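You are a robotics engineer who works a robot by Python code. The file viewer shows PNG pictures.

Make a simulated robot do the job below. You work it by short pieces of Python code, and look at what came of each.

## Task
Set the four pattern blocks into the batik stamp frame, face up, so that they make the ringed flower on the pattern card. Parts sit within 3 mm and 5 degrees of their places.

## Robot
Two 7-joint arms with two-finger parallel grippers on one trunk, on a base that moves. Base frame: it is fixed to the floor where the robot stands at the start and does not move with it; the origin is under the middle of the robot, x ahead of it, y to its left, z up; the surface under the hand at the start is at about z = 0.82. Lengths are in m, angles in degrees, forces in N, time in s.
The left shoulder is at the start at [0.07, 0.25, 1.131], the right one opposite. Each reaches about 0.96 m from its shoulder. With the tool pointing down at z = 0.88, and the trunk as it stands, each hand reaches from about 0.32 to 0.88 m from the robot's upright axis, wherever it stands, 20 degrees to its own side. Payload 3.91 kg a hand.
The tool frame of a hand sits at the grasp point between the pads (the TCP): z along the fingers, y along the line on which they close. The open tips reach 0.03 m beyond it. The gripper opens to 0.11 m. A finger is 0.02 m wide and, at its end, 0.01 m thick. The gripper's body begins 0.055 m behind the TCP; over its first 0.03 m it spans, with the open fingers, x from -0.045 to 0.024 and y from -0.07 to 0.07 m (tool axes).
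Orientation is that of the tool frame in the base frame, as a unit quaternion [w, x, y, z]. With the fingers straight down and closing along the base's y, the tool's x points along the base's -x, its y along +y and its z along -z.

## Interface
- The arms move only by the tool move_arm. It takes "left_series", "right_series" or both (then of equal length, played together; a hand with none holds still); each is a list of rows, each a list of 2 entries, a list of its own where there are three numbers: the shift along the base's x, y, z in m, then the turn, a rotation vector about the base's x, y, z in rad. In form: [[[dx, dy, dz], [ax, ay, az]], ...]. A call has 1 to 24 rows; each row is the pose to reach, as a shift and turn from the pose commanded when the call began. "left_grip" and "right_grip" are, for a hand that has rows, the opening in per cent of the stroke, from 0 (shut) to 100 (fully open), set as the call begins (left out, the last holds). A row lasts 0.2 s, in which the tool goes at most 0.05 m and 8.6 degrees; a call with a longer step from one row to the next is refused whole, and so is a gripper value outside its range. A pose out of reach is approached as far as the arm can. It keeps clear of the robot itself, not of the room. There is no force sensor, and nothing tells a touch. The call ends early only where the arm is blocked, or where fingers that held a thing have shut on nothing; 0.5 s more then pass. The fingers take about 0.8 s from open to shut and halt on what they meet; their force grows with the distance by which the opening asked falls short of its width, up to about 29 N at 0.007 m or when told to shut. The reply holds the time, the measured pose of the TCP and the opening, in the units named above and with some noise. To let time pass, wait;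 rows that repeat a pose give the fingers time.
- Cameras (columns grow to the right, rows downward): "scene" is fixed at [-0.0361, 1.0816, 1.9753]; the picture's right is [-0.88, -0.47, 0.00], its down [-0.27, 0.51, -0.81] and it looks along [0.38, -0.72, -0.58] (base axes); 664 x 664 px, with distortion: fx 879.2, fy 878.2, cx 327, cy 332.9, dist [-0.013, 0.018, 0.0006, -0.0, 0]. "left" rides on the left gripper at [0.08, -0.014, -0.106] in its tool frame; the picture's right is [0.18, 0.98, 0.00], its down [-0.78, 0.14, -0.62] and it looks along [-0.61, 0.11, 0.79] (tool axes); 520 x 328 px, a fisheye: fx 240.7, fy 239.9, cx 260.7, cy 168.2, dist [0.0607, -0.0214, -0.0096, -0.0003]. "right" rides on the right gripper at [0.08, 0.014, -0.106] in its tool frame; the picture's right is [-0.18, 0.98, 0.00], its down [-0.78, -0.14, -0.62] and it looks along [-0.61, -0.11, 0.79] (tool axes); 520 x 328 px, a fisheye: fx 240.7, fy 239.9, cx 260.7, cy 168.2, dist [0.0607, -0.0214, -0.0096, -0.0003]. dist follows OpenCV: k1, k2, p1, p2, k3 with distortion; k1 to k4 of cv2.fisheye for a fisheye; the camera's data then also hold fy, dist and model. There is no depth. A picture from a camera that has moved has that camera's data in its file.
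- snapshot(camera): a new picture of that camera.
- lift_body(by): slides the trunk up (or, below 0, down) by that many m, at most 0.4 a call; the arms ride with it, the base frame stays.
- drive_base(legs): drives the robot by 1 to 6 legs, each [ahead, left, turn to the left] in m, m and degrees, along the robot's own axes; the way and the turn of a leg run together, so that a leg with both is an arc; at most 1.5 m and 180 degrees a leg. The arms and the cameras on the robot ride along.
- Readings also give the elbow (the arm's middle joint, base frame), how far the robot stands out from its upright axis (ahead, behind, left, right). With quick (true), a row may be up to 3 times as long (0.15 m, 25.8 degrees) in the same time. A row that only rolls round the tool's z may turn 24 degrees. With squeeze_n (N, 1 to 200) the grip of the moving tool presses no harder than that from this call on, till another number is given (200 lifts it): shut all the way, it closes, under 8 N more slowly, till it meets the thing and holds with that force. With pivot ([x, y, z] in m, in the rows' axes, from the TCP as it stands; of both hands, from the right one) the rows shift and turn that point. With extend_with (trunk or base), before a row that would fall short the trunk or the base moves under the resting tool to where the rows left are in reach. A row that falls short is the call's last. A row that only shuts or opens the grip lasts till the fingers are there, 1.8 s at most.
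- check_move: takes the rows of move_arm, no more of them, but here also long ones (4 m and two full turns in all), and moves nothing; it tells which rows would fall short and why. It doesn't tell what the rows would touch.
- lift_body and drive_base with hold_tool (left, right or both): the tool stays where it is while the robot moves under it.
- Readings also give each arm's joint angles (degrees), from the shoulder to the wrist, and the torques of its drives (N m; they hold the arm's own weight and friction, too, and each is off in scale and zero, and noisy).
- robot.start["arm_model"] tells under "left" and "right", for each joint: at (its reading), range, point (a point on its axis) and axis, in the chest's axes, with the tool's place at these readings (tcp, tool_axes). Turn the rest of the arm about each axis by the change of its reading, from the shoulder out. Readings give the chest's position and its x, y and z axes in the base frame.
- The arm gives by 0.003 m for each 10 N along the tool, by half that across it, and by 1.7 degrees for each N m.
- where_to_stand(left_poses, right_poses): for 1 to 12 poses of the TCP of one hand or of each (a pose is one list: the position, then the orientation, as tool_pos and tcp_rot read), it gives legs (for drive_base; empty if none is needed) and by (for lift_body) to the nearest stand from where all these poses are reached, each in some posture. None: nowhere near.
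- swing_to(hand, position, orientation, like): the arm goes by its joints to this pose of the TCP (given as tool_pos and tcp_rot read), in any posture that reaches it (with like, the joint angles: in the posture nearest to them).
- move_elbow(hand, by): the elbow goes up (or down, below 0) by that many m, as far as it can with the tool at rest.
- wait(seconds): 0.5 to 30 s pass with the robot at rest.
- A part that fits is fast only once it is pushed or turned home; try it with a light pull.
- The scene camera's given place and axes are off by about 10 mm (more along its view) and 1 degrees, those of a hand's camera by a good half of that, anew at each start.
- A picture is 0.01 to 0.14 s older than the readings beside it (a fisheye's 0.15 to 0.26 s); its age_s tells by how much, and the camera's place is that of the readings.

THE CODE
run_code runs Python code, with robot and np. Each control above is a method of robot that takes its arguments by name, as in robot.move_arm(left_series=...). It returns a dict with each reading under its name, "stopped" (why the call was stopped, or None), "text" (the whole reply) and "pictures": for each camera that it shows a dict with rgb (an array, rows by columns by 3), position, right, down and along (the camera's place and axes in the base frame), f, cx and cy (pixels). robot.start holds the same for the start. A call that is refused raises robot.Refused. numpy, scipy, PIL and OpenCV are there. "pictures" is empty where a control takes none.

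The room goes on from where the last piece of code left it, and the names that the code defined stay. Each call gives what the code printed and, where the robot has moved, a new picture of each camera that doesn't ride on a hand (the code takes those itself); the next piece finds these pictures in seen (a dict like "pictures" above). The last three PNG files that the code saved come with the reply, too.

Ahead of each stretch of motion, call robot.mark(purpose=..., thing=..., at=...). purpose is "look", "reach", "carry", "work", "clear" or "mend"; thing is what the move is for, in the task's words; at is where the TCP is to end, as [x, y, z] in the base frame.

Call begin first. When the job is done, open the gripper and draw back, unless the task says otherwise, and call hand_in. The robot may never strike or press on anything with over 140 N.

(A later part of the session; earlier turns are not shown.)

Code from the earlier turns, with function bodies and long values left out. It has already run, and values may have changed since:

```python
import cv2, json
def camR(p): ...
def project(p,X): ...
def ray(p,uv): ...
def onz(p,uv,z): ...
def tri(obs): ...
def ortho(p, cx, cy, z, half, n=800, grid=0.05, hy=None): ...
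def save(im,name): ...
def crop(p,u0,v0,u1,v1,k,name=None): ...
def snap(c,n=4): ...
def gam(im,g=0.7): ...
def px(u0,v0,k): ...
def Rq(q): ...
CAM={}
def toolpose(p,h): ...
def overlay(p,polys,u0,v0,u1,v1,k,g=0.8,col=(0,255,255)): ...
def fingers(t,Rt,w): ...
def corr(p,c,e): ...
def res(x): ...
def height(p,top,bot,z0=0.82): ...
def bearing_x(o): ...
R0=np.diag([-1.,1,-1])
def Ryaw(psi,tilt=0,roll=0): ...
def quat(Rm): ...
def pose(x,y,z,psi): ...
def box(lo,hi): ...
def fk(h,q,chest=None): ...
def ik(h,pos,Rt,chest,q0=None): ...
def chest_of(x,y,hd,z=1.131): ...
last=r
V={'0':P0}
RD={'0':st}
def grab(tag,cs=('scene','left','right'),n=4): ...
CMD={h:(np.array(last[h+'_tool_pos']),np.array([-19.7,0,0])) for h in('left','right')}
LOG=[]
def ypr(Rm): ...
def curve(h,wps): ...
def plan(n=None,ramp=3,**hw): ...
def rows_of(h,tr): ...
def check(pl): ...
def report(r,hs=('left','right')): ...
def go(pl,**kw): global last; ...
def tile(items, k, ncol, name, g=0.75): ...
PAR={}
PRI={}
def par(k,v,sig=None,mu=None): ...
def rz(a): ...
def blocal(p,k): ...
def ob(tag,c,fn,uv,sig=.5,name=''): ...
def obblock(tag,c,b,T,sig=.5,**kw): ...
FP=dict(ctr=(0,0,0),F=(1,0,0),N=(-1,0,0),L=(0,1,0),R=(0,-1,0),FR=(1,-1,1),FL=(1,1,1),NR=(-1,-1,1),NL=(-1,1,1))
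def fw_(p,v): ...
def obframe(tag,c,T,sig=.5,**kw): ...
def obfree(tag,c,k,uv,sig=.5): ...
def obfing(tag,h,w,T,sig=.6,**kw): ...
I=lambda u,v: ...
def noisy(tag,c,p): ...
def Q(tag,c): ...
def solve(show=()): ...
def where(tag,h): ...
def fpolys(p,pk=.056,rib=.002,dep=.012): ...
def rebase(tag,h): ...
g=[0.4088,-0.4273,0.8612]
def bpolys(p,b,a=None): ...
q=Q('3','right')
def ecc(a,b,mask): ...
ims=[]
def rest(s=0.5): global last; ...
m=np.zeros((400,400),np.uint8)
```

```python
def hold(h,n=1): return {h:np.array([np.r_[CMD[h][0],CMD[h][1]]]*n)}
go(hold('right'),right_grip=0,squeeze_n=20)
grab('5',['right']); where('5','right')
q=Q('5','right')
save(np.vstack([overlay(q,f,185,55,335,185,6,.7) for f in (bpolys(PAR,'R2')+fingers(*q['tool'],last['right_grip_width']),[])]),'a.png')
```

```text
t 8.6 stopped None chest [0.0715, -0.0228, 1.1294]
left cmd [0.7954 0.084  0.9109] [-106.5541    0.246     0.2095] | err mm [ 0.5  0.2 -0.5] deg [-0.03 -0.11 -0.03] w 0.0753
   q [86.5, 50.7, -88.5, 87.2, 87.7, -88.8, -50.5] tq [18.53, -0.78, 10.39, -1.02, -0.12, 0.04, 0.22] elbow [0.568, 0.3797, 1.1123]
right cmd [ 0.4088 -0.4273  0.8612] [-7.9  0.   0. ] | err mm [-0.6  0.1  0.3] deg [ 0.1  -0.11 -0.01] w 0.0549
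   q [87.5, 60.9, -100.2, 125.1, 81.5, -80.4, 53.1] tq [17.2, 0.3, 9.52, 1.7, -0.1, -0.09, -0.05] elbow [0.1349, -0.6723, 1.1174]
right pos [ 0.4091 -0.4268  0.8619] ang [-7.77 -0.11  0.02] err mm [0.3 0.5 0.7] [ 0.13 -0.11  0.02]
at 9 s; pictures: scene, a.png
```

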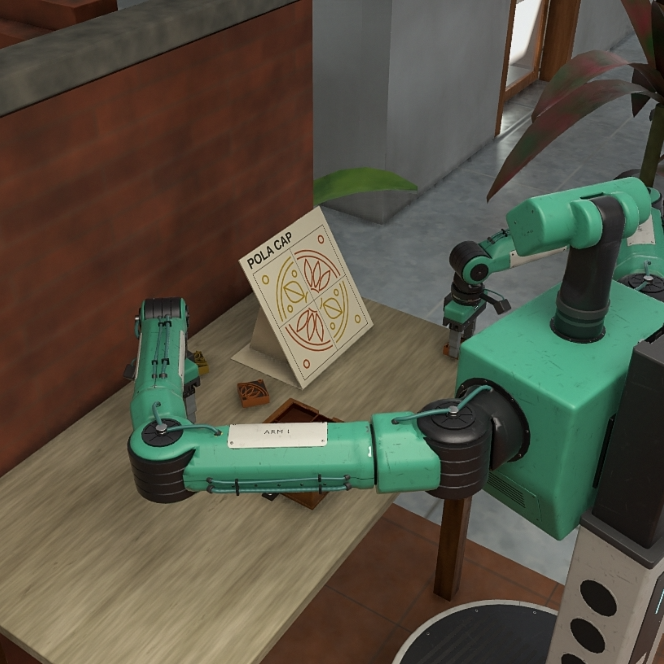

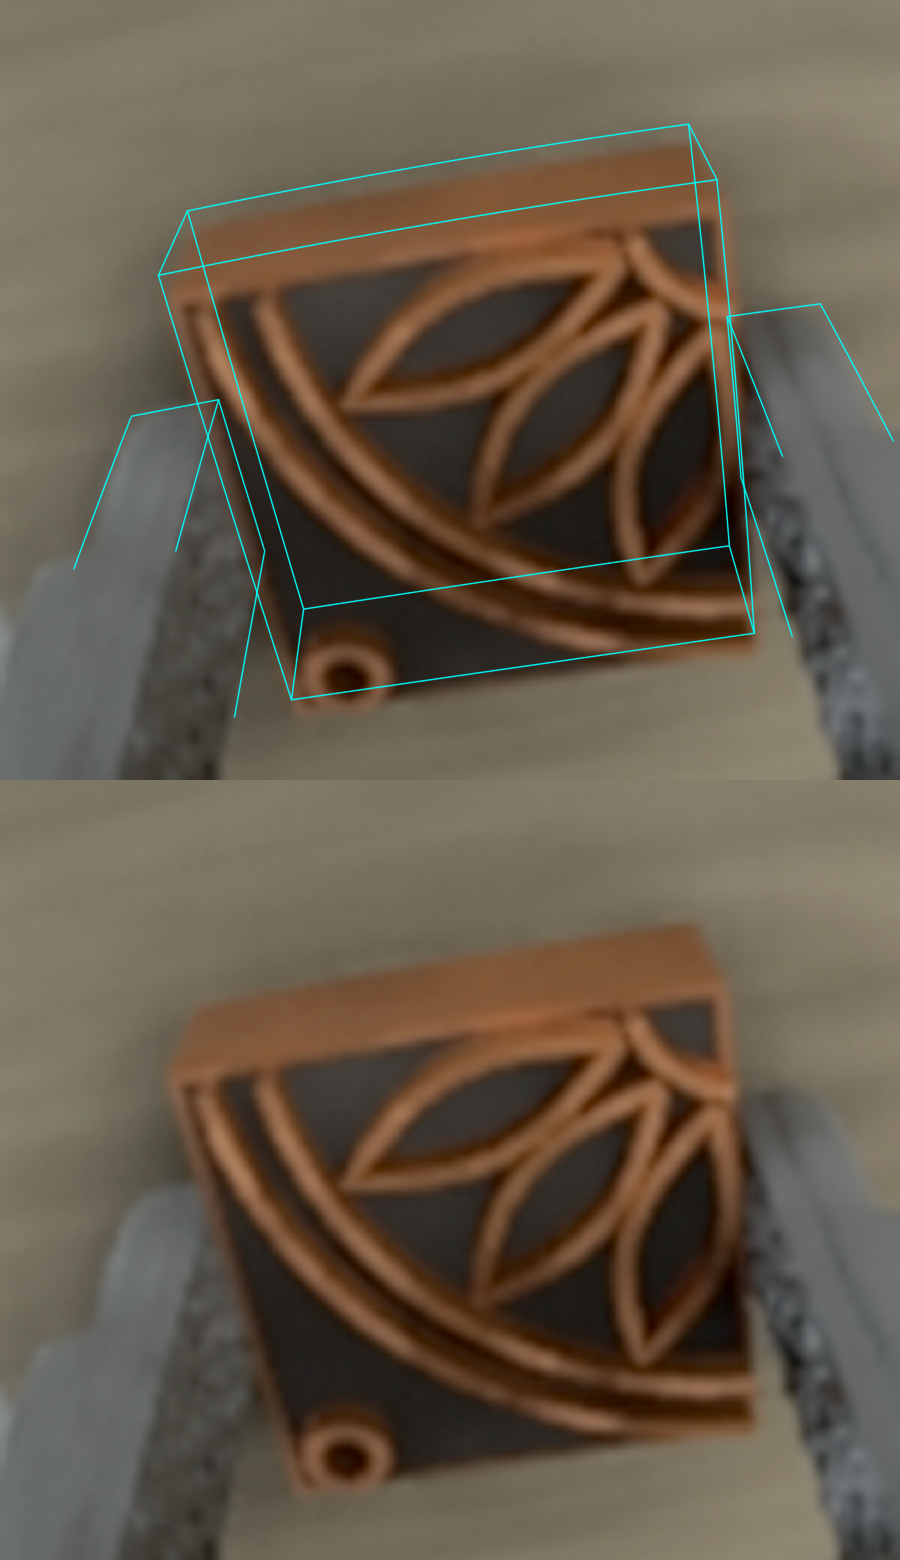

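```python
def settle(pl,n=2): return {h:np.vstack([t]+[t[-1]]*n) for h,t in pl.items()}
def pocket(k,pitch=.0585): return fw_(PAR,np.r_[np.array(FP[k][:2])*pitch/2,0])
c=pocket('FR'); print(c)
pl=settle(plan(n=15,right=[(0.409,-0.427,0.97,-7.5),(0.53,-0.12,1.01,-6.5),(c[0],c[1],0.995,-6.2),(c[0],c[1],0.955,-6.2)]))
t_=check(pl); print(len(pl['right']),t_)
if t_.startswith('every'):
    robot.mark(purpose='carry',thing='red pattern block',at=[float(c[0]),float(c[1]),0.93])
    go(pl)
    grab('6',['right','scene','left']); where('6','right')
    q=Q('6','right')
    save(gam(crop(q,170,0,470,210,4),.65),'a.png')
    save(overlay(q,fpolys(PAR,dep=.0105),170,0,470,210,4,.65),'b.png')
    save(gam(crop(V['6']['left'],0,120,120,300,6),.7),'c.png')
```

```text
[0.5765 0.0069 0.8982]
18 every row is in reach
t 10.7 stopped stopped in row 7 (right hand): the held thing left the tool; the commanded pose is now the measured one chest [0.072, -0.0218, 1.13]
left cmd [0.7954 0.084  0.9109] [-106.5541    0.246     0.2095] | err mm [ 0.  -0.6 -0.1] deg [-0.03 -0.11 -0.03] w 0.0753
   q [86.3, 50.7, -88.5, 87.2, 87.6, -88.6, -50.5] tq [18.71, -1.1, 10.77, -0.89, -0.09, 0.08, 0.24] elbow [0.5705, 0.3775, 1.115]
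right cmd [0.5765 0.0069 0.955 ] [-6.2  0.   0. ] | err mm [-117.5 -306.9   30.7] deg [-0.8  -0.23 -0.01] w 0.0059
   q [97.4, 40.5, -90.7, 122.2, 96.6, -90.3, 69.0] tq [21.49, -0.71, 9.66, -0.44, -0.04, -0.29, -0.08] elbow [0.2625, -0.6193, 1.1742]
time_s: 10.7
left_tool_pos: [0.7954, 0.0834, 0.9108]
left_tcp_rot: [-0.002, 0.802, 0.598, 0.0]
left_grip_width: 0.0753
left_joint angles: [86.3, 50.7, -88.5, 87.2, 87.6, -88.6, -50.5]
left_joint torques: [18.71, -1.1, 10.77, -0.89, -0.09, 0.08, 0.24]
left_elbow: [0.5705, 0.3775, 1.115]
right_tool_pos: [0.459, -0.3, 0.9857]
right_tcp_rot: [0.002, 0.061, 0.998, 0.0]
right_grip_width: 0.0059
right_joint angles: [97.4, 40.5, -90.7, 122.2, 96.6, -90.3, 69.0]
right_joint torques: [21.49, -0.71, 9.66, -0.44, -0.04, -0.29, -0.08]
right_elbow: [0.2625, -0.6193, 1.1742]
right joints allow a turn about the tool's z of: [100.0, -240.0]
trunk travel left (down, up): [-0.566, 0.374]
robot x, y, heading: [0.066, -0.0197, -19.7]
stands out: [0.709, 0.29, 0.621, 0.562]
chest position: [0.072, -0.0218, 1.13]
chest axes: [[0.9418, -0.3361, -0.0042], [0.3361, 0.9418, -0.0008], [0.0042, -0.0007, 1.0]]
stopped in row 7 (right hand): the held thing left the tool; the commanded pose is now the measured one
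Traceback (most recent call last):
  File "code21", line 9, in <module>
    go(pl)
    ~~^^^^
  File "code13", line 36, in go
    if r['stopped']: print(r['text']); raise RuntimeError('stopped')
                                       ^^^^^^^^^^^^^^^^^^^^^^^^^^^^^
RuntimeError: stopped
at 11 s; pictures: scene
```

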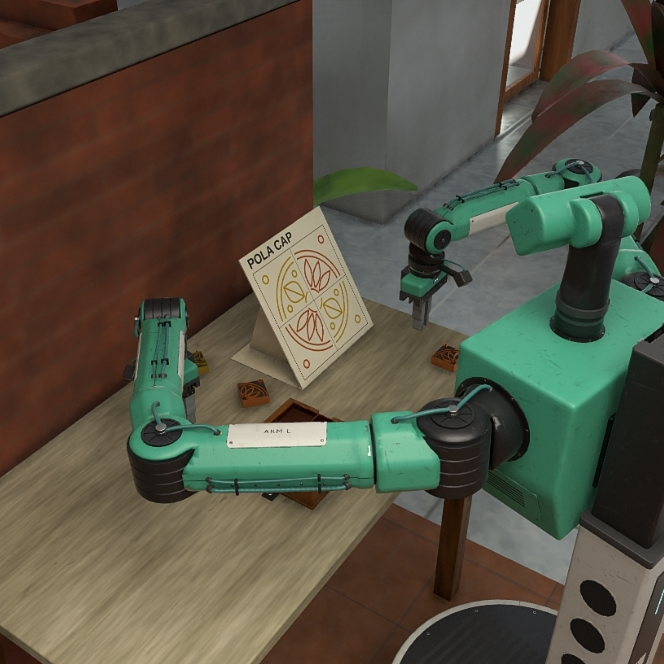

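```python
CMD['right']=(np.array(last['right_tool_pos']),ypr(Rq(last['right_tcp_rot'])))
grab('6',['right','scene','left']); where('6','right'); where('6','left')
save(gam(crop(V['6']['right'],0,0,520,328,2),.8),'a.png')
save(np.hstack([gam(ortho(Q('6',c_),0.42,-0.39,0.8385,0.07,600,0.02)) for c_ in('scene','right')]),'b.png')
Td=tile([(V['4']['right'],195,60,130),(V['5']['right'],195,60,130)],6,2,'c.png',.6)
```

```text
right pos [ 0.4594 -0.2994  0.9851] ang [-6.9 -0.2 -0.1] err mm [ 0.4  0.6 -0.6] [ 0.1   0.03 -0.09]
left pos [0.7963 0.0833 0.9113] ang [-106.68    0.23    0.21] err mm [ 1.  -0.7  0.4] [-0.12 -0.02 -0.  ]
at 11 s; pictures: a.png, b.png, c.png
```

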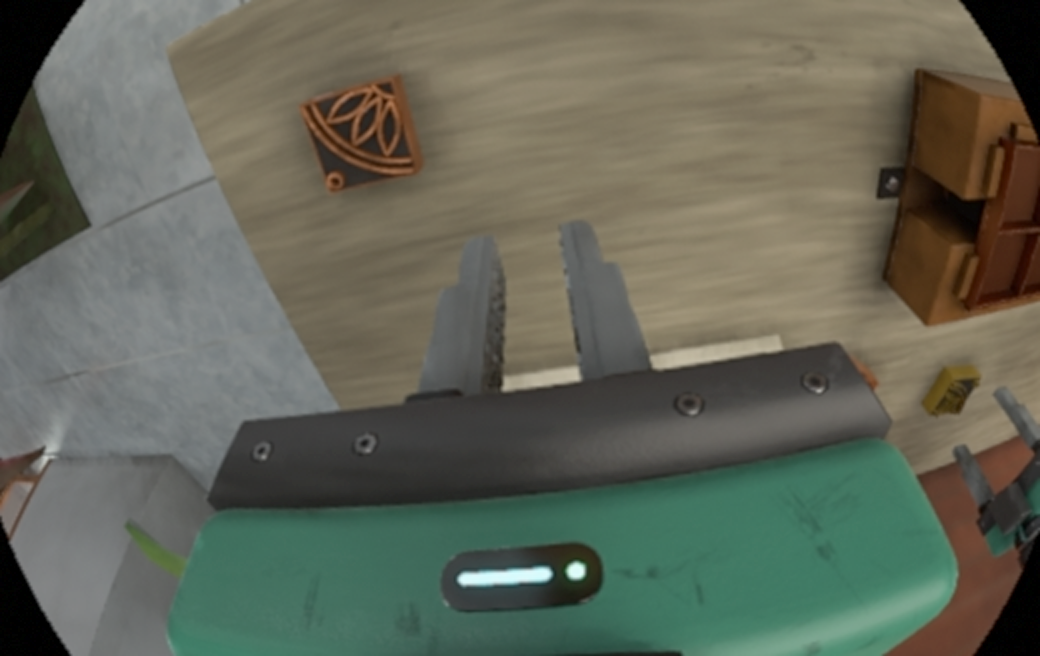

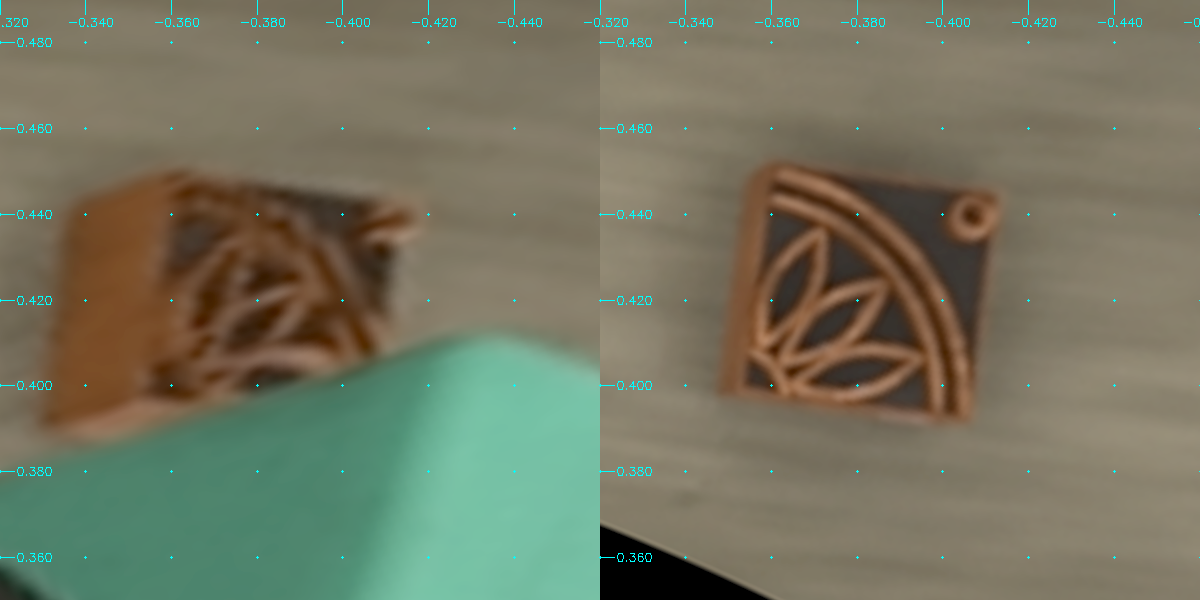

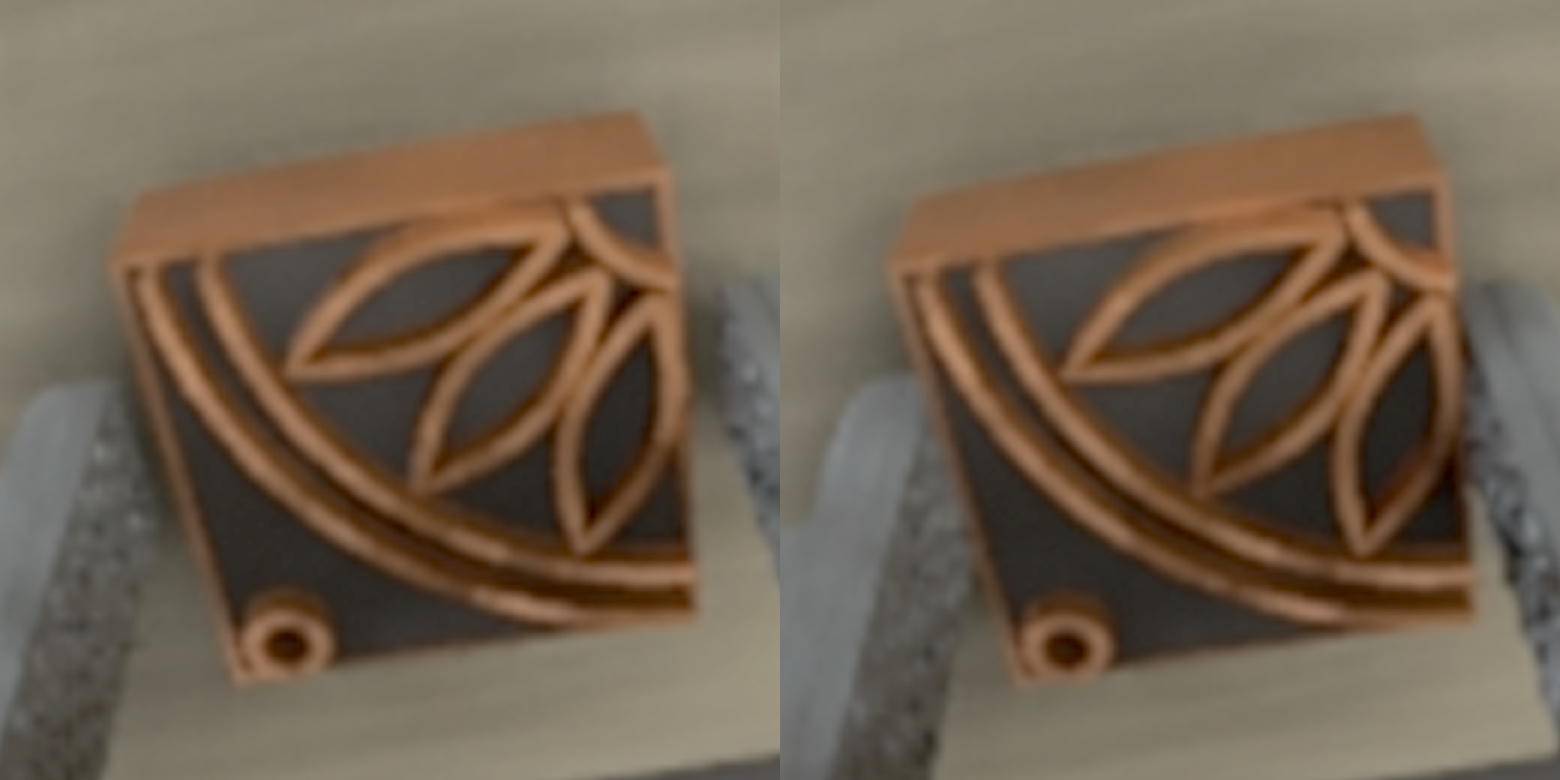

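```python
obblock('4','right','R2',Td,t3=(108,258),t2=(670,166),t1=(702,617),t0=(231,688),b3=(140,192),b2=(642,108),dot=(288,647))
obfing('4','right',.065,Td,fm=(122,378),fp=(718,280))
for k in PAR:
    if k[0]=='N': PRI[k]=(np.zeros(6),np.array([.0007]*3+[.002]*3))
PRI['N2right']=(np.zeros(6),np.array([.0015,.0015,.002]+[.004]*3))
solve(['Eleft','Eright','tip','fw','zt','a','hb','dot','frame','fsz','Y1','R2','N2right','N4right'])
from scipy.ndimage import map_coordinates
def prof(q,o,yaw,z,axis,rng,span,ch=None):
    s=np.arange(rng[0],rng[1],.0001); w=np.linspace(*span,60); A,B_=np.meshgrid(s,w)
    loc=np.stack([A,B_,0*A] if axis==0 else [B_,A,0*A],-1)@rz(yaw).T+[o[0],o[1],z]
    uv=project(q,loc); return s,np.stack([map_coordinates(q['rgb'][...,i].astype(float),[uv[...,1],uv[...,0]],order=3).mean(0) for i in range(3)],1)
def plot(profs,name,W=1400,H=170,step=.002):
    out=[]
    for lab,(s,v) in profs:
        im=np.full((H,W,3),255,np.uint8); X=lambda x:(x-s[0])/(s[-1]-s[0])*W
        for g_ in np.arange(np.ceil(s[0]/step),s[-1]/step)*step:
            cv2.line(im,(int(X(g_)),0),(int(X(g_)),H),(215,215,215),1); cv2.putText(im,f'{g_*1000:.0f}',(int(X(g_))-10,H-3),0,.33,(0,0,0),1)
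        for i,col in enumerate([(220,0,0),(0,160,0),(0,0,220)]): cv2.polylines(im,[np.c_[X(s),H-15-v[:,i]/v.max()*(H-25)].astype(np.int32)],False,col,1,cv2.LINE_AA)
        cv2.putText(im,lab,(W//2-40,12),0,.45,(0,0,0),1); out.append(im)
    save(np.vstack(out),name)
ztop=PAR['zt'][0]+PAR['hb'][0]
plot([(f'{t} {h} {b} ax{ax}',prof(Q(t,h),PAR[b],PAR[b][2],ztop,ax,(-.034,.034),sp)) for t,h,b,ax,sp in [('4','right','R2',0,(-.024,-.012)),('2','right','R2',0,(-.02,.01)),('1','right','R2',0,(-.01,.02)),('4','left','Y1',1,(-.01,.024)),('1','left','R1',0,(-.02,.02)),('1','left','R1',1,(-.02,.02))]],'a.png')
F=PAR['frame']
plot([(f'{t} {h} ax{ax}',prof(Q(t,h),F,F[2],F[3],ax,(-.068,.068),sp)) for t,h,ax,sp in [('0','left',0,(-.045,.05)),('0','left',1,(-.045,.05)),('1','left',1,(.035,.052)),('1','left',0,(-.05,.04)),('0','right',0,(-.045,.045)),('0','right',1,(-.045,.045))]],'b.png')
```

```text
rms 0.6471856555343847
  off 2 left Y1b3 [-1.5  0. ]
Eleft [-0.0104 -0.0033  0.0079 -0.0044 -0.0061 -0.0032] +- [0.0005 0.0004 0.0011 0.0021 0.0027 0.0021]
Eright [-0.0044 -0.0053 -0.0028 -0.0054 -0.0101 -0.0025] +- [0.0005 0.0005 0.0011 0.0024 0.0028 0.0025]
tip [0.03] +- [0.0009]
fw [0.0097] +- [0.0002]
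zt [0.8204] +- [0.0012]
a [0.0547] +- [0.0002]
hb [0.0185] +- [0.0004]
dot [0.0194 0.0044] +- [0.0002 0.0004]
frame [ 0.5507  0.0391 -0.1072  0.8985] +- [0.0006 0.0006 0.0042 0.0012]
fsz [0.0575 0.0598] +- [0.0008 0.0003]
Y1 [0.7985 0.0807 1.2725] +- [0.0007 0.0006 0.0045]
R2 [ 0.4099 -0.4273 -1.7111] +- [0.0007 0.0006 0.0042]
N2right [ 0.0016 -0.     -0.0001  0.0011  0.0004 -0.0001] +- [0.0007 0.0006 0.001  0.0039 0.0039 0.0034]
N4right [-0.0003 -0.0001 -0.0001  0.      0.0004  0.0005] +- [0.0006 0.0006 0.0006 0.002  0.002  0.002 ]
at 11 s; pictures: a.png, b.png
```

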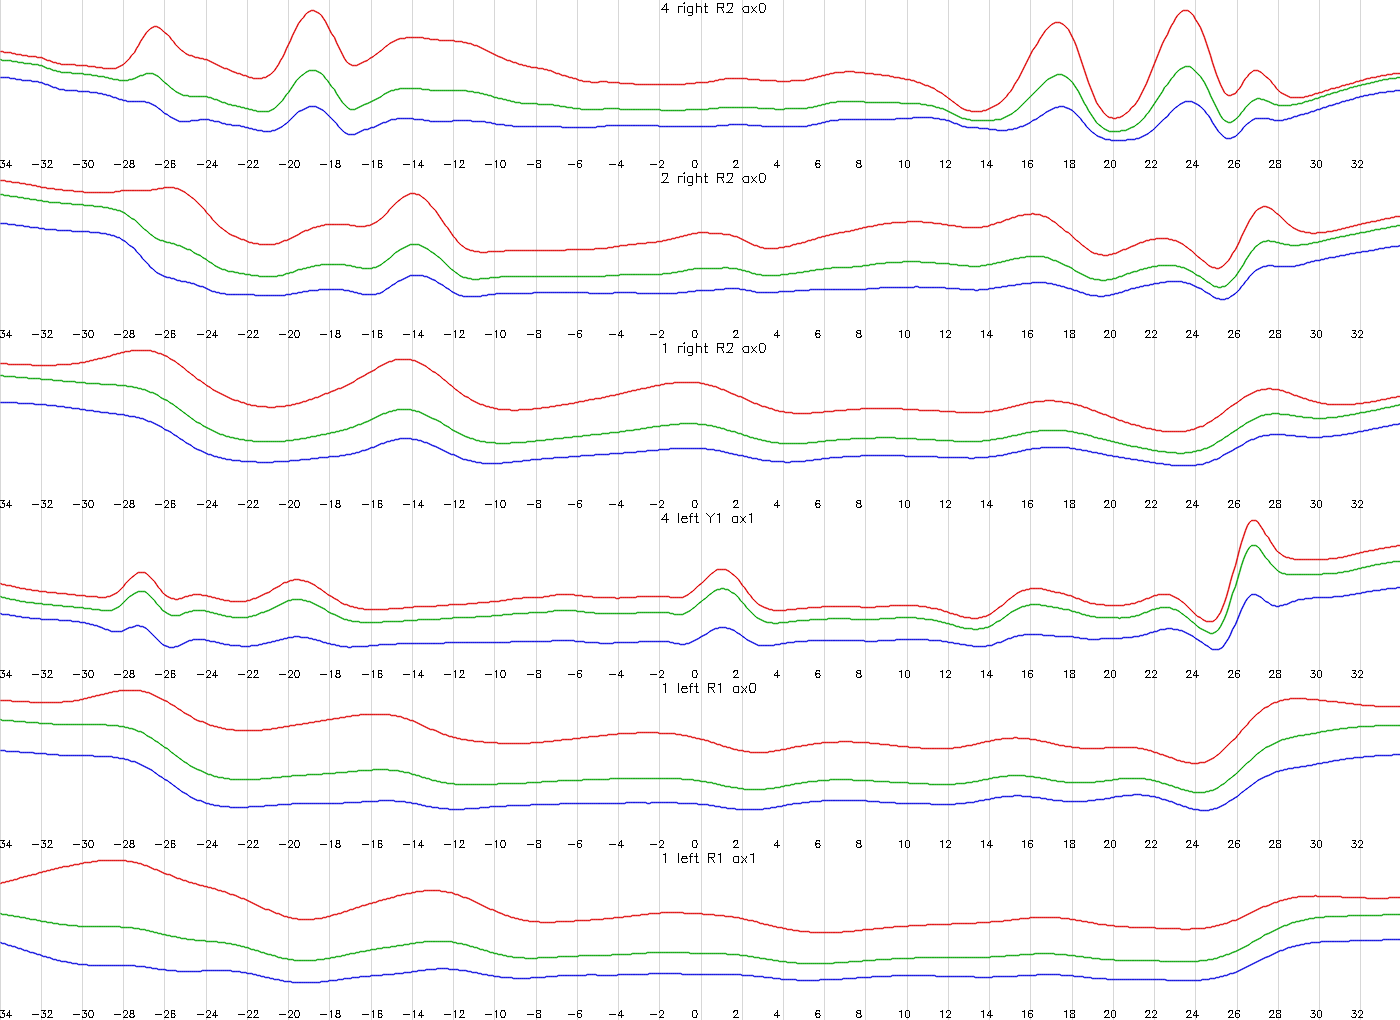

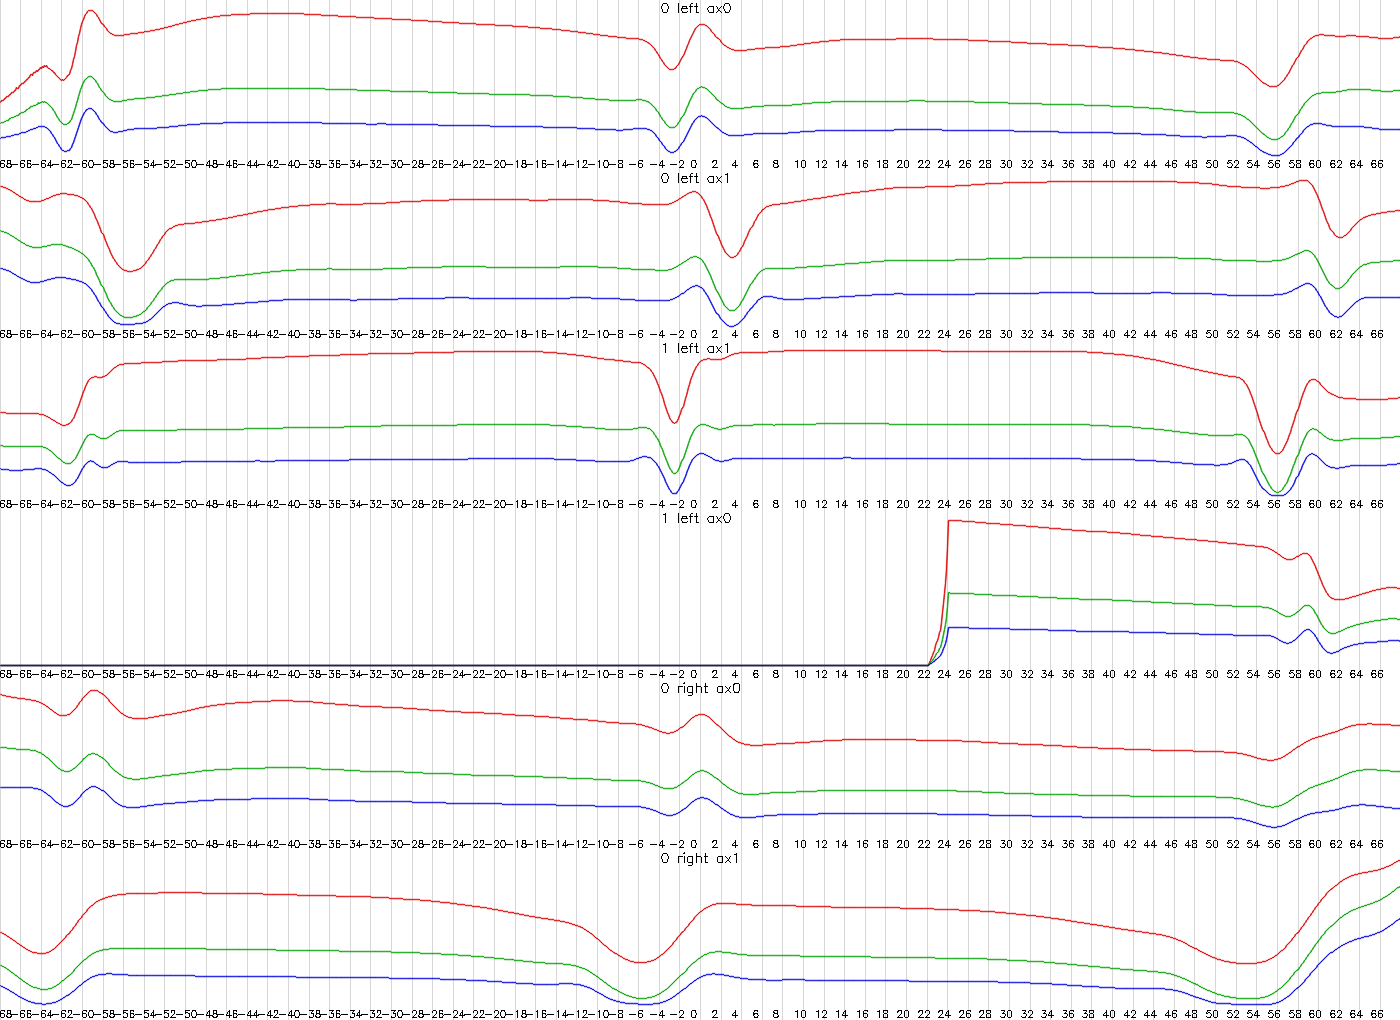

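```python
rebase('6','right')
g=[0.422,-0.383,0.857]
robot.mark(purpose='mend',thing='red pattern block that slipped',at=g)
go(settle(plan(n=10,right=[(0.425,-0.378,0.96,-7.5),(*g[:2],0.91,-7.5),(*g,-7.5)])),right_grip=64,squeeze_n=200)
grab('7',['right']); where('7','right')
par('R2b',[0.422,-0.383,np.radians(-97.5)])
q=Q('7','right')
save(overlay(q,bpolys(PAR,'R2b')+fingers(*q['tool'],last['right_grip_width']),185,55,335,195,6,.7),'a.png')
```

```text
t 13.4 stopped None chest [0.071, -0.0228, 1.1313]
left cmd [0.7954 0.084  0.9109] [-106.5541    0.246     0.2095] | err mm [ 0.5 -0.6 -0.3] deg [-0.03 -0.11 -0.03] w 0.0753
   q [86.3, 50.7, -88.5, 87.2, 87.6, -88.6, -50.5] tq [18.45, -0.79, 10.3, -1.16, -0.1, 0.09, 0.24] elbow [0.5705, 0.3775, 1.115]
right cmd [ 0.422 -0.383  0.857] [-7.5  0.   0. ] | err mm [-1.3 -1.2 -0.6] deg [-0.07 -0.11 -0.12] w 0.0704
   q [85.3, 54.3, -98.8, 125.1, 80.3, -81.2, 59.6] tq [18.52, 0.51, 8.75, 2.12, -0.03, -0.21, -0.02] elbow [0.178, -0.659, 1.108]
right pos [ 0.4203 -0.3834  0.8571] ang [-7.43  0.05 -0.09] err mm [-1.7 -0.4  0.1] [ 0.07  0.05 -0.09]
at 13 s; pictures: scene, a.png
```

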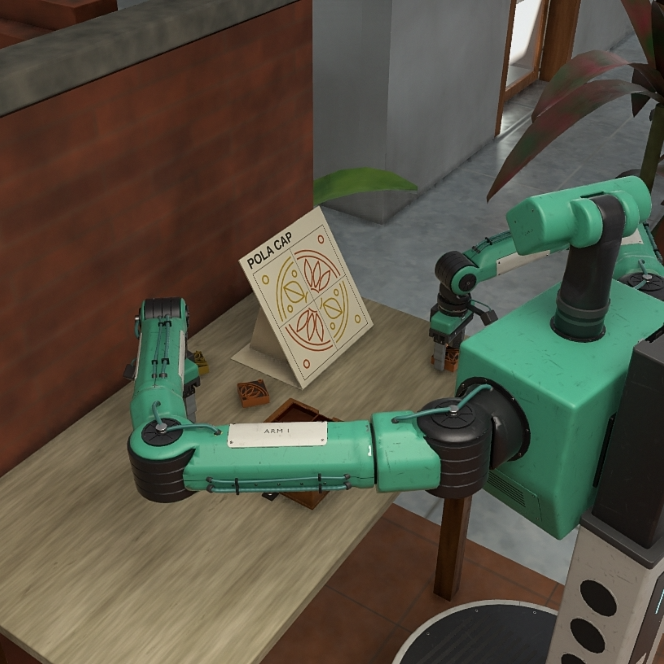

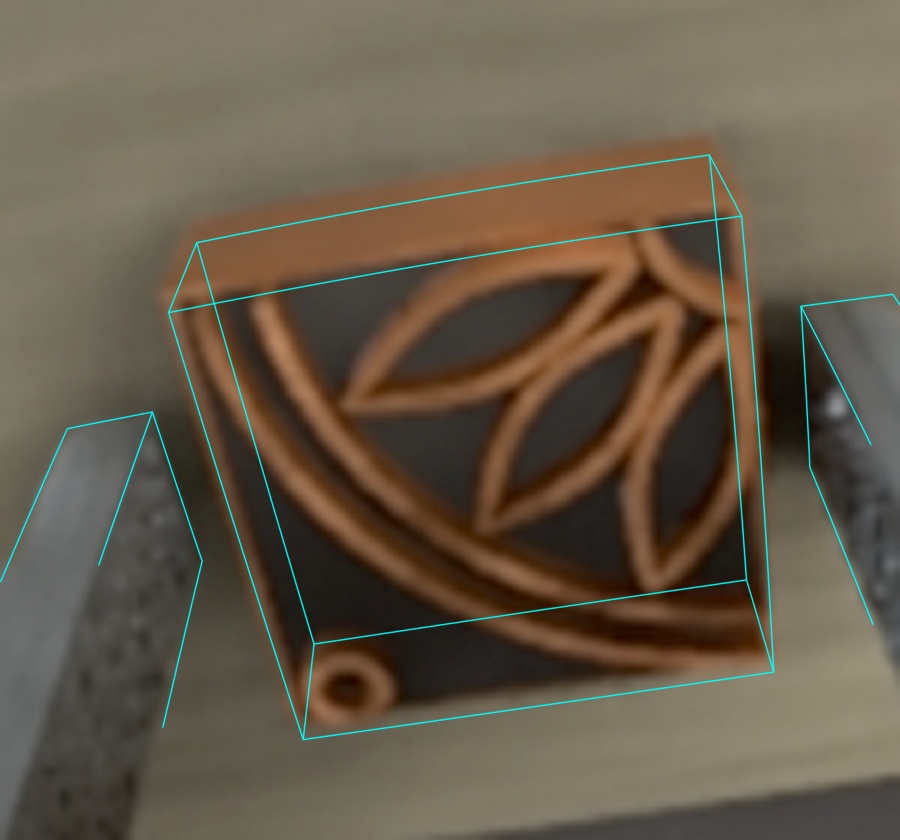

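```python
def toolcam(tag,h):
    # the picture's camera in a frame where the TCP is the origin and the hand stands as at the start
    e=PAR['E'+h]; c0,Rc0=CAM[h]; q=dict(V[tag][h]); q['position']=R0@(c0+e[:3]); q['right'],q['down'],q['along']=Rc0@cv2.Rodrigues(e[3:])[0].T@R0.T; q['tool']=(np.zeros(3),R0); return q
def slip(t1,t2,h,z=-0.014):
    a_,b_=[ortho(toolcam(t,h),0,0,z,0.04,400,0) for t in(t1,t2)]
    m=np.zeros((400,400),np.uint8); m[85:315,85:315]=1
    cc,W=ecc(a_,b_,m); print('slip',t1,t2,round(cc,3),W[:,:2].ravel(),'mm (right,near)',(W@[200,200,1]-200)*.2); return np.hstack([a_,b_])
go(hold('right',5),right_grip=0)
grab('8',['right'])
p_=CMD['right'][0]
robot.mark(purpose='carry',thing='red pattern block',at=[0.5765,0.0069,0.93])
go(settle(plan(n=3,ramp=2,right=[(p_[0],p_[1],p_[2]+.012,-7.5)])))
grab('9',['right'])
save(gam(np.vstack([slip('7','8','right'),slip('8','9','right')])),'a.png')
```

```text
t 14.8 stopped None chest [0.071, -0.0228, 1.1313]
left cmd [0.7954 0.084  0.9109] [-106.5541    0.246     0.2095] | err mm [ 0.5 -0.7 -0.3] deg [-0.03 -0.11 -0.03] w 0.0753
   q [86.3, 50.7, -88.5, 87.2, 87.6, -88.6, -50.5] tq [18.56, -0.72, 10.06, -1.05, -0.11, 0.05, 0.19] elbow [0.5705, 0.3775, 1.115]
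right cmd [ 0.422 -0.383  0.857] [-7.5  0.   0. ] | err mm [-0.9 -1.  -0.5] deg [-0.07  0.01 -0.11] w 0.0545
   q [85.3, 54.2, -98.7, 125.0, 80.4, -81.3, 59.6] tq [18.36, 0.33, 9.48, 3.09, -0.07, -0.07, -0.06] elbow [0.177, -0.6587, 1.1069]
t 15.9 stopped None chest [0.0711, -0.0229, 1.1313]
left cmd [0.7954 0.084  0.9109] [-106.5541    0.246     0.2095] | err mm [ 0.5 -0.7 -0.3] deg [-0.03 -0.11 -0.03] w 0.0753
   q [86.3, 50.7, -88.5, 87.2, 87.6, -88.6, -50.5] tq [18.98, -0.69, 10.42, -1.0, -0.12, 0.1, 0.26] elbow [0.5705, 0.3775, 1.115]
right cmd [ 0.422 -0.383  0.869] [-7.5  0.   0. ] | err mm [-1.1 -1.4  0.7] deg [-0.07  0.01 -0.11] w 0.0545
   q [86.3, 54.6, -97.8, 125.5, 81.8, -82.3, 59.5] tq [18.73, 0.5, 8.05, 1.55, -0.09, -0.09, -0.03] elbow [0.1775, -0.6564, 1.1104]
slip 7 8 0.96 [ 0.9954 -0.0024 -0.005   0.9964] mm (right,near) [0.83  0.093]
slip 8 9 0.995 [ 0.9994  0.001  -0.0007  1.    ] mm (right,near) [-0.0208 -0.0119]
at 16 s; pictures: scene, a.png
```

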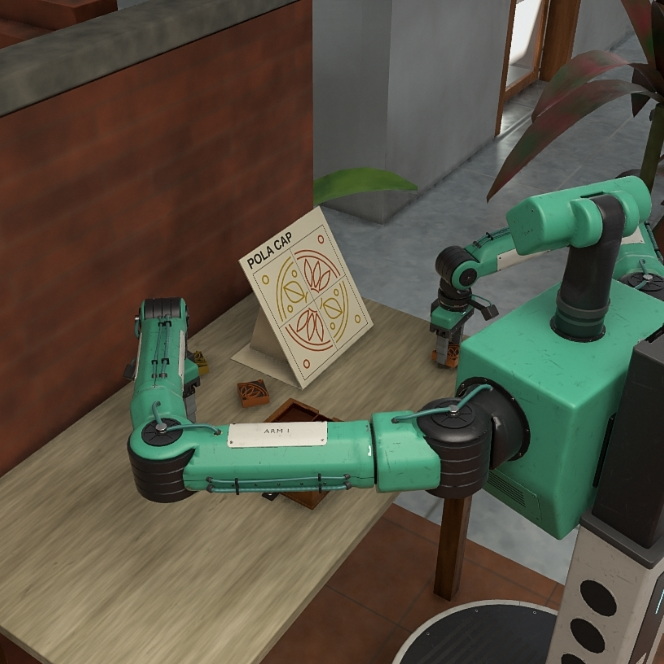

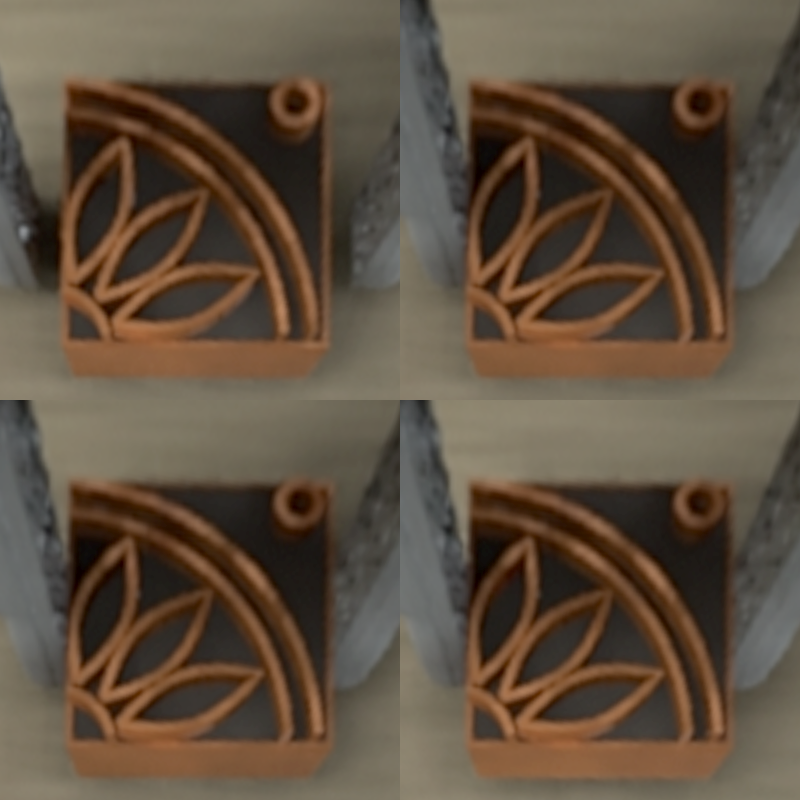

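```python
def pocket(k,pitch=.0595): return fw_(PAR,np.r_[np.array(FP[k][:2])*pitch/2,0])
rebase('9','right')
c=pocket('FR'); print(c)
pl=settle(plan(n=18,right=[(0.44,-0.335,0.92,-7.5),(0.53,-0.12,0.99,-6.5),(c[0],c[1],0.985,-6.15),(c[0],c[1],0.947,-6.15)]))
t_=check(pl); print(len(pl['right']),t_)
if t_.startswith('every'):
    go(pl)
    grab('10',['right','scene','left']); where('10','right'); slip('9','10','right')
    q=Q('10','right')
    save(gam(crop(q,170,0,470,210,4),.65),'a.png')
    save(overlay(q,fpolys(PAR,pk=.057,rib=.0025,dep=.0105),170,0,470,210,4,.65),'b.png')
    save(gam(crop(V['10']['left'],0,120,120,300,6),.7),'c.png')
```

```text
[0.5771 0.0063 0.8985]
20 every row is in reach
t 20.3 stopped None chest [0.0728, -0.0207, 1.1297]
left cmd [0.7954 0.084  0.9109] [-106.5541    0.246     0.2095] | err mm [1.  0.7 0.2] deg [-0.03 -0.11 -0.03] w 0.0753
   q [86.5, 50.7, -88.5, 87.4, 87.7, -88.8, -50.3] tq [19.04, -0.83, 10.3, -1.0, -0.1, 0.1, 0.25] elbow [0.5705, 0.3775, 1.115]
right cmd [0.5771 0.0063 0.947 ] [-6.15  0.    0.  ] | err mm [-0.7 -0.  -2.3] deg [-0.5   0.12 -0.11] w 0.0545
   q [93.4, -8.1, -92.3, 84.6, 93.5, -87.5, 79.4] tq [24.28, 1.29, 10.79, 0.04, 0.07, -0.32, -0.01] elbow [0.4429, -0.3396, 1.1531]
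right pos [0.5773 0.0078 0.9454] ang [-6.46  0.19  0.09] err mm [ 0.2  1.5 -1.6] [-0.31  0.19  0.09]
slip 9 10 0.944 [1.0027 0.0031 0.0044 1.0001] mm (right,near) [-0.0053  0.0482]
at 20 s; pictures: scene, a.png, b.png, c.png
```

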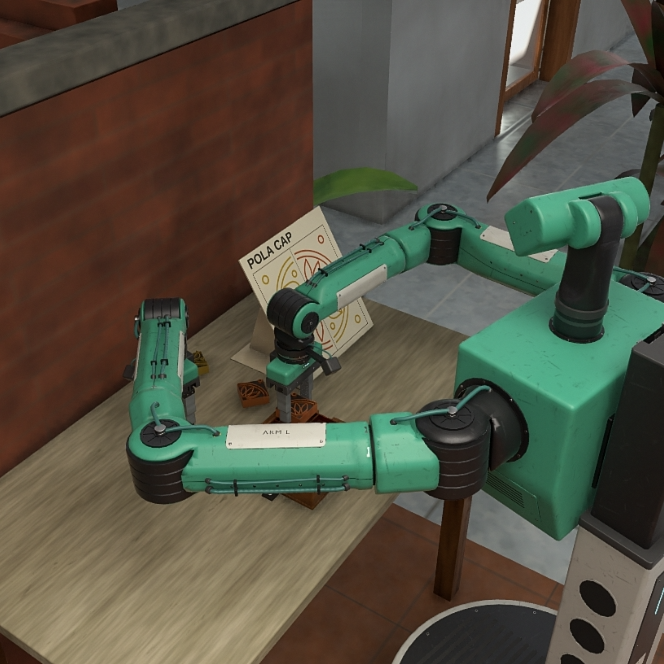

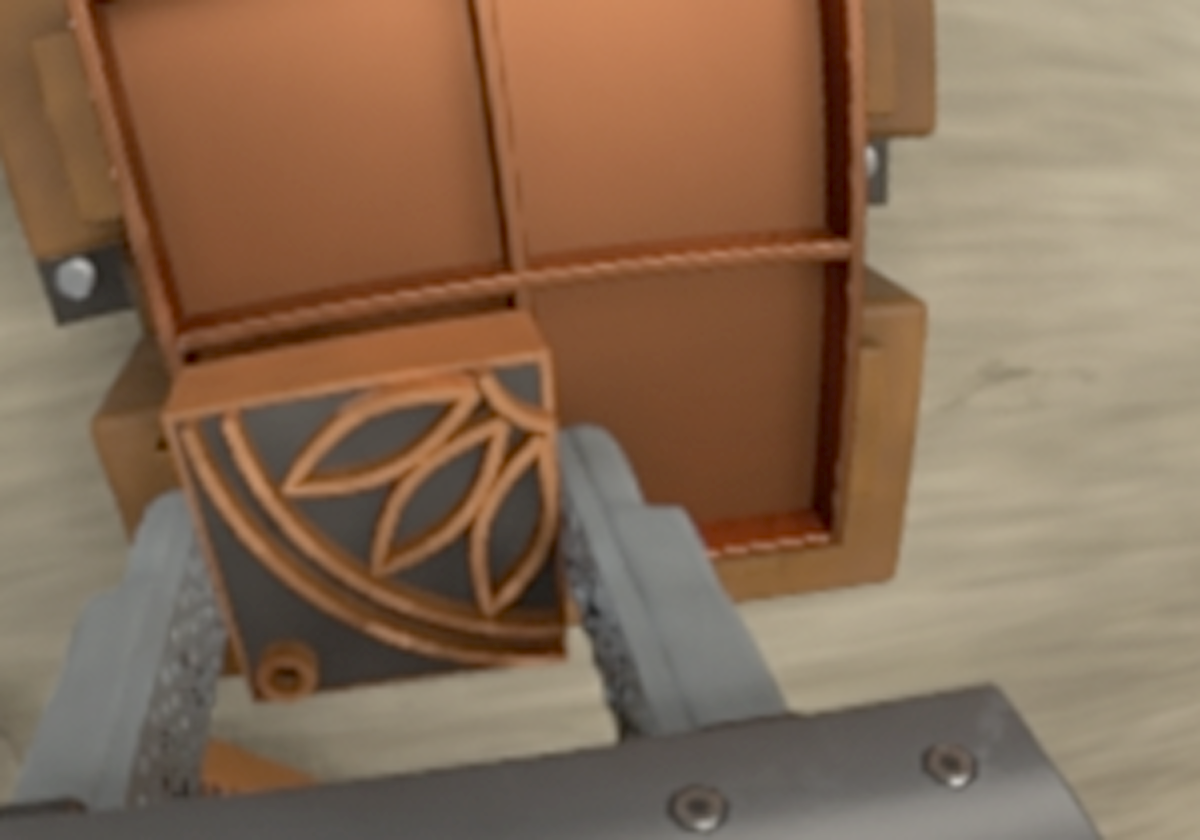

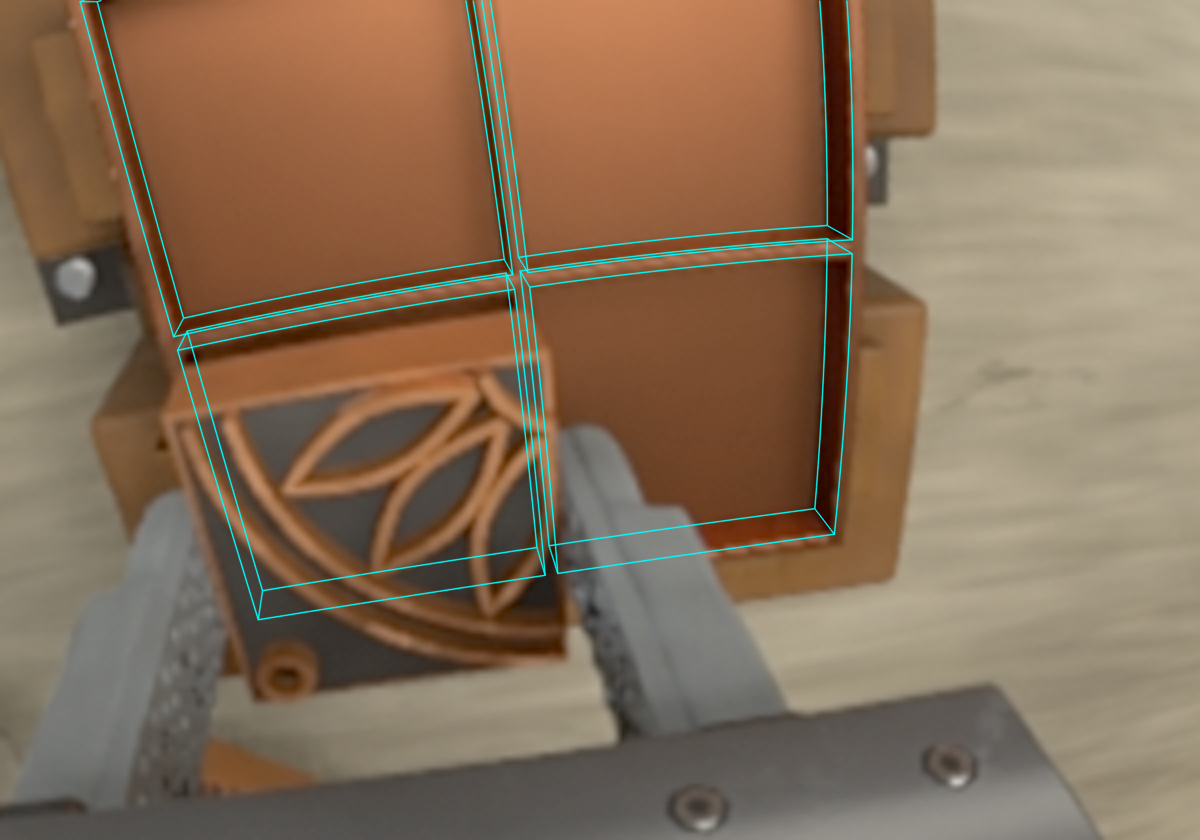

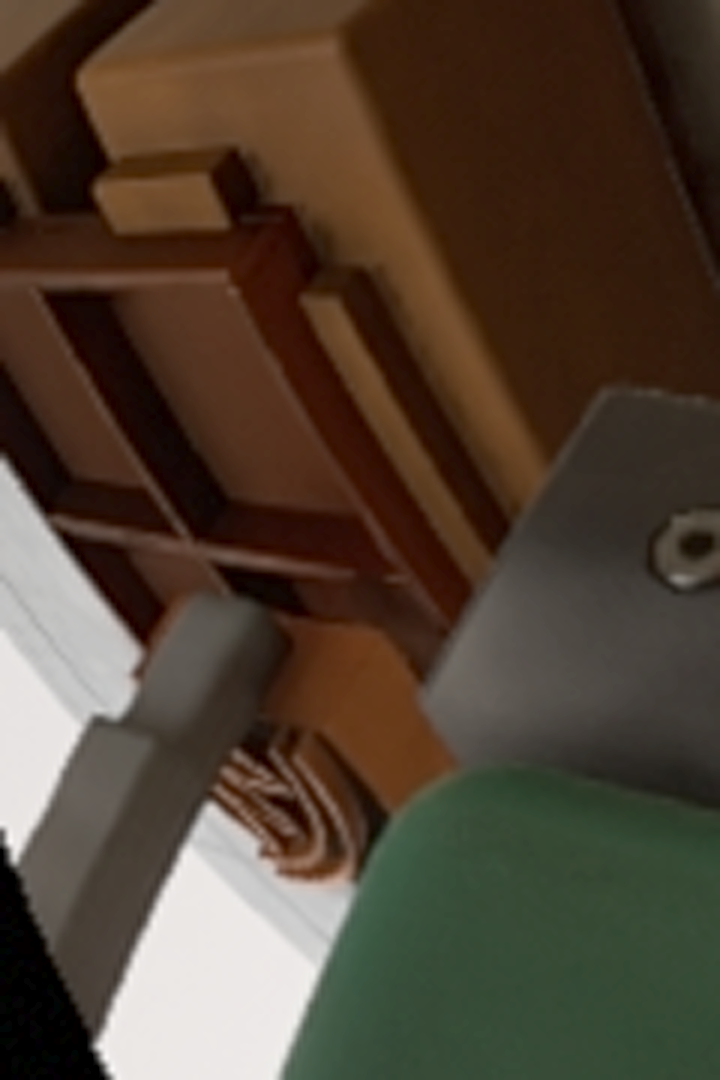

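```python
def fortho(q,o,yaw,z,half,n):
    s=(np.arange(n)-(n-1)/2)*2*half/n; Y,X=np.meshgrid(-s,-s)
    uv=project(q,np.stack([X,Y,0*X],-1)@rz(yaw).T+[o[0],o[1],z]).astype(np.float32)
    return cv2.remap(q['rgb'],uv[...,0],uv[...,1],cv2.INTER_CUBIC)
F=PAR['frame']; q=Q('10','right'); c=pocket('FR'); zb=q['tool'][0][2]-.0366
plot([('rim x (FL col)',prof(q,c,F[2],F[3],0,(-.04,.04),(.062,.08))),('rim x (own col)',prof(q,c,F[2],F[3],0,(-.04,.04),(-.022,.022))),
('blk bottom x',prof(q,c,F[2],zb,0,(-.04,.04),(-.022,.022))),('blk top x',prof(q,c,F[2],zb+.0185,0,(-.04,.04),(-.014,-.005))),
('rim y',prof(q,c,F[2],F[3],1,(-.04,.04),(-.05,-.036))),('rim y near',prof(q,c,F[2],F[3],1,(-.04,.04),(-.075,-.06))),('rim y FL',prof(q,pocket('FL'),F[2],F[3],1,(-.04,.04),(-.05,-.036))),
('blk top y',prof(q,c,F[2],zb+.0185,1,(-.04,.04),(-.026,-.019)))],'a.png',H=150)
Te=tile([(V['10']['right'],200,55,130),(V['10']['right'],290,30,130)],6,2,'b.png',.8)
```

```text
at 20 s; pictures: a.png, b.png
```

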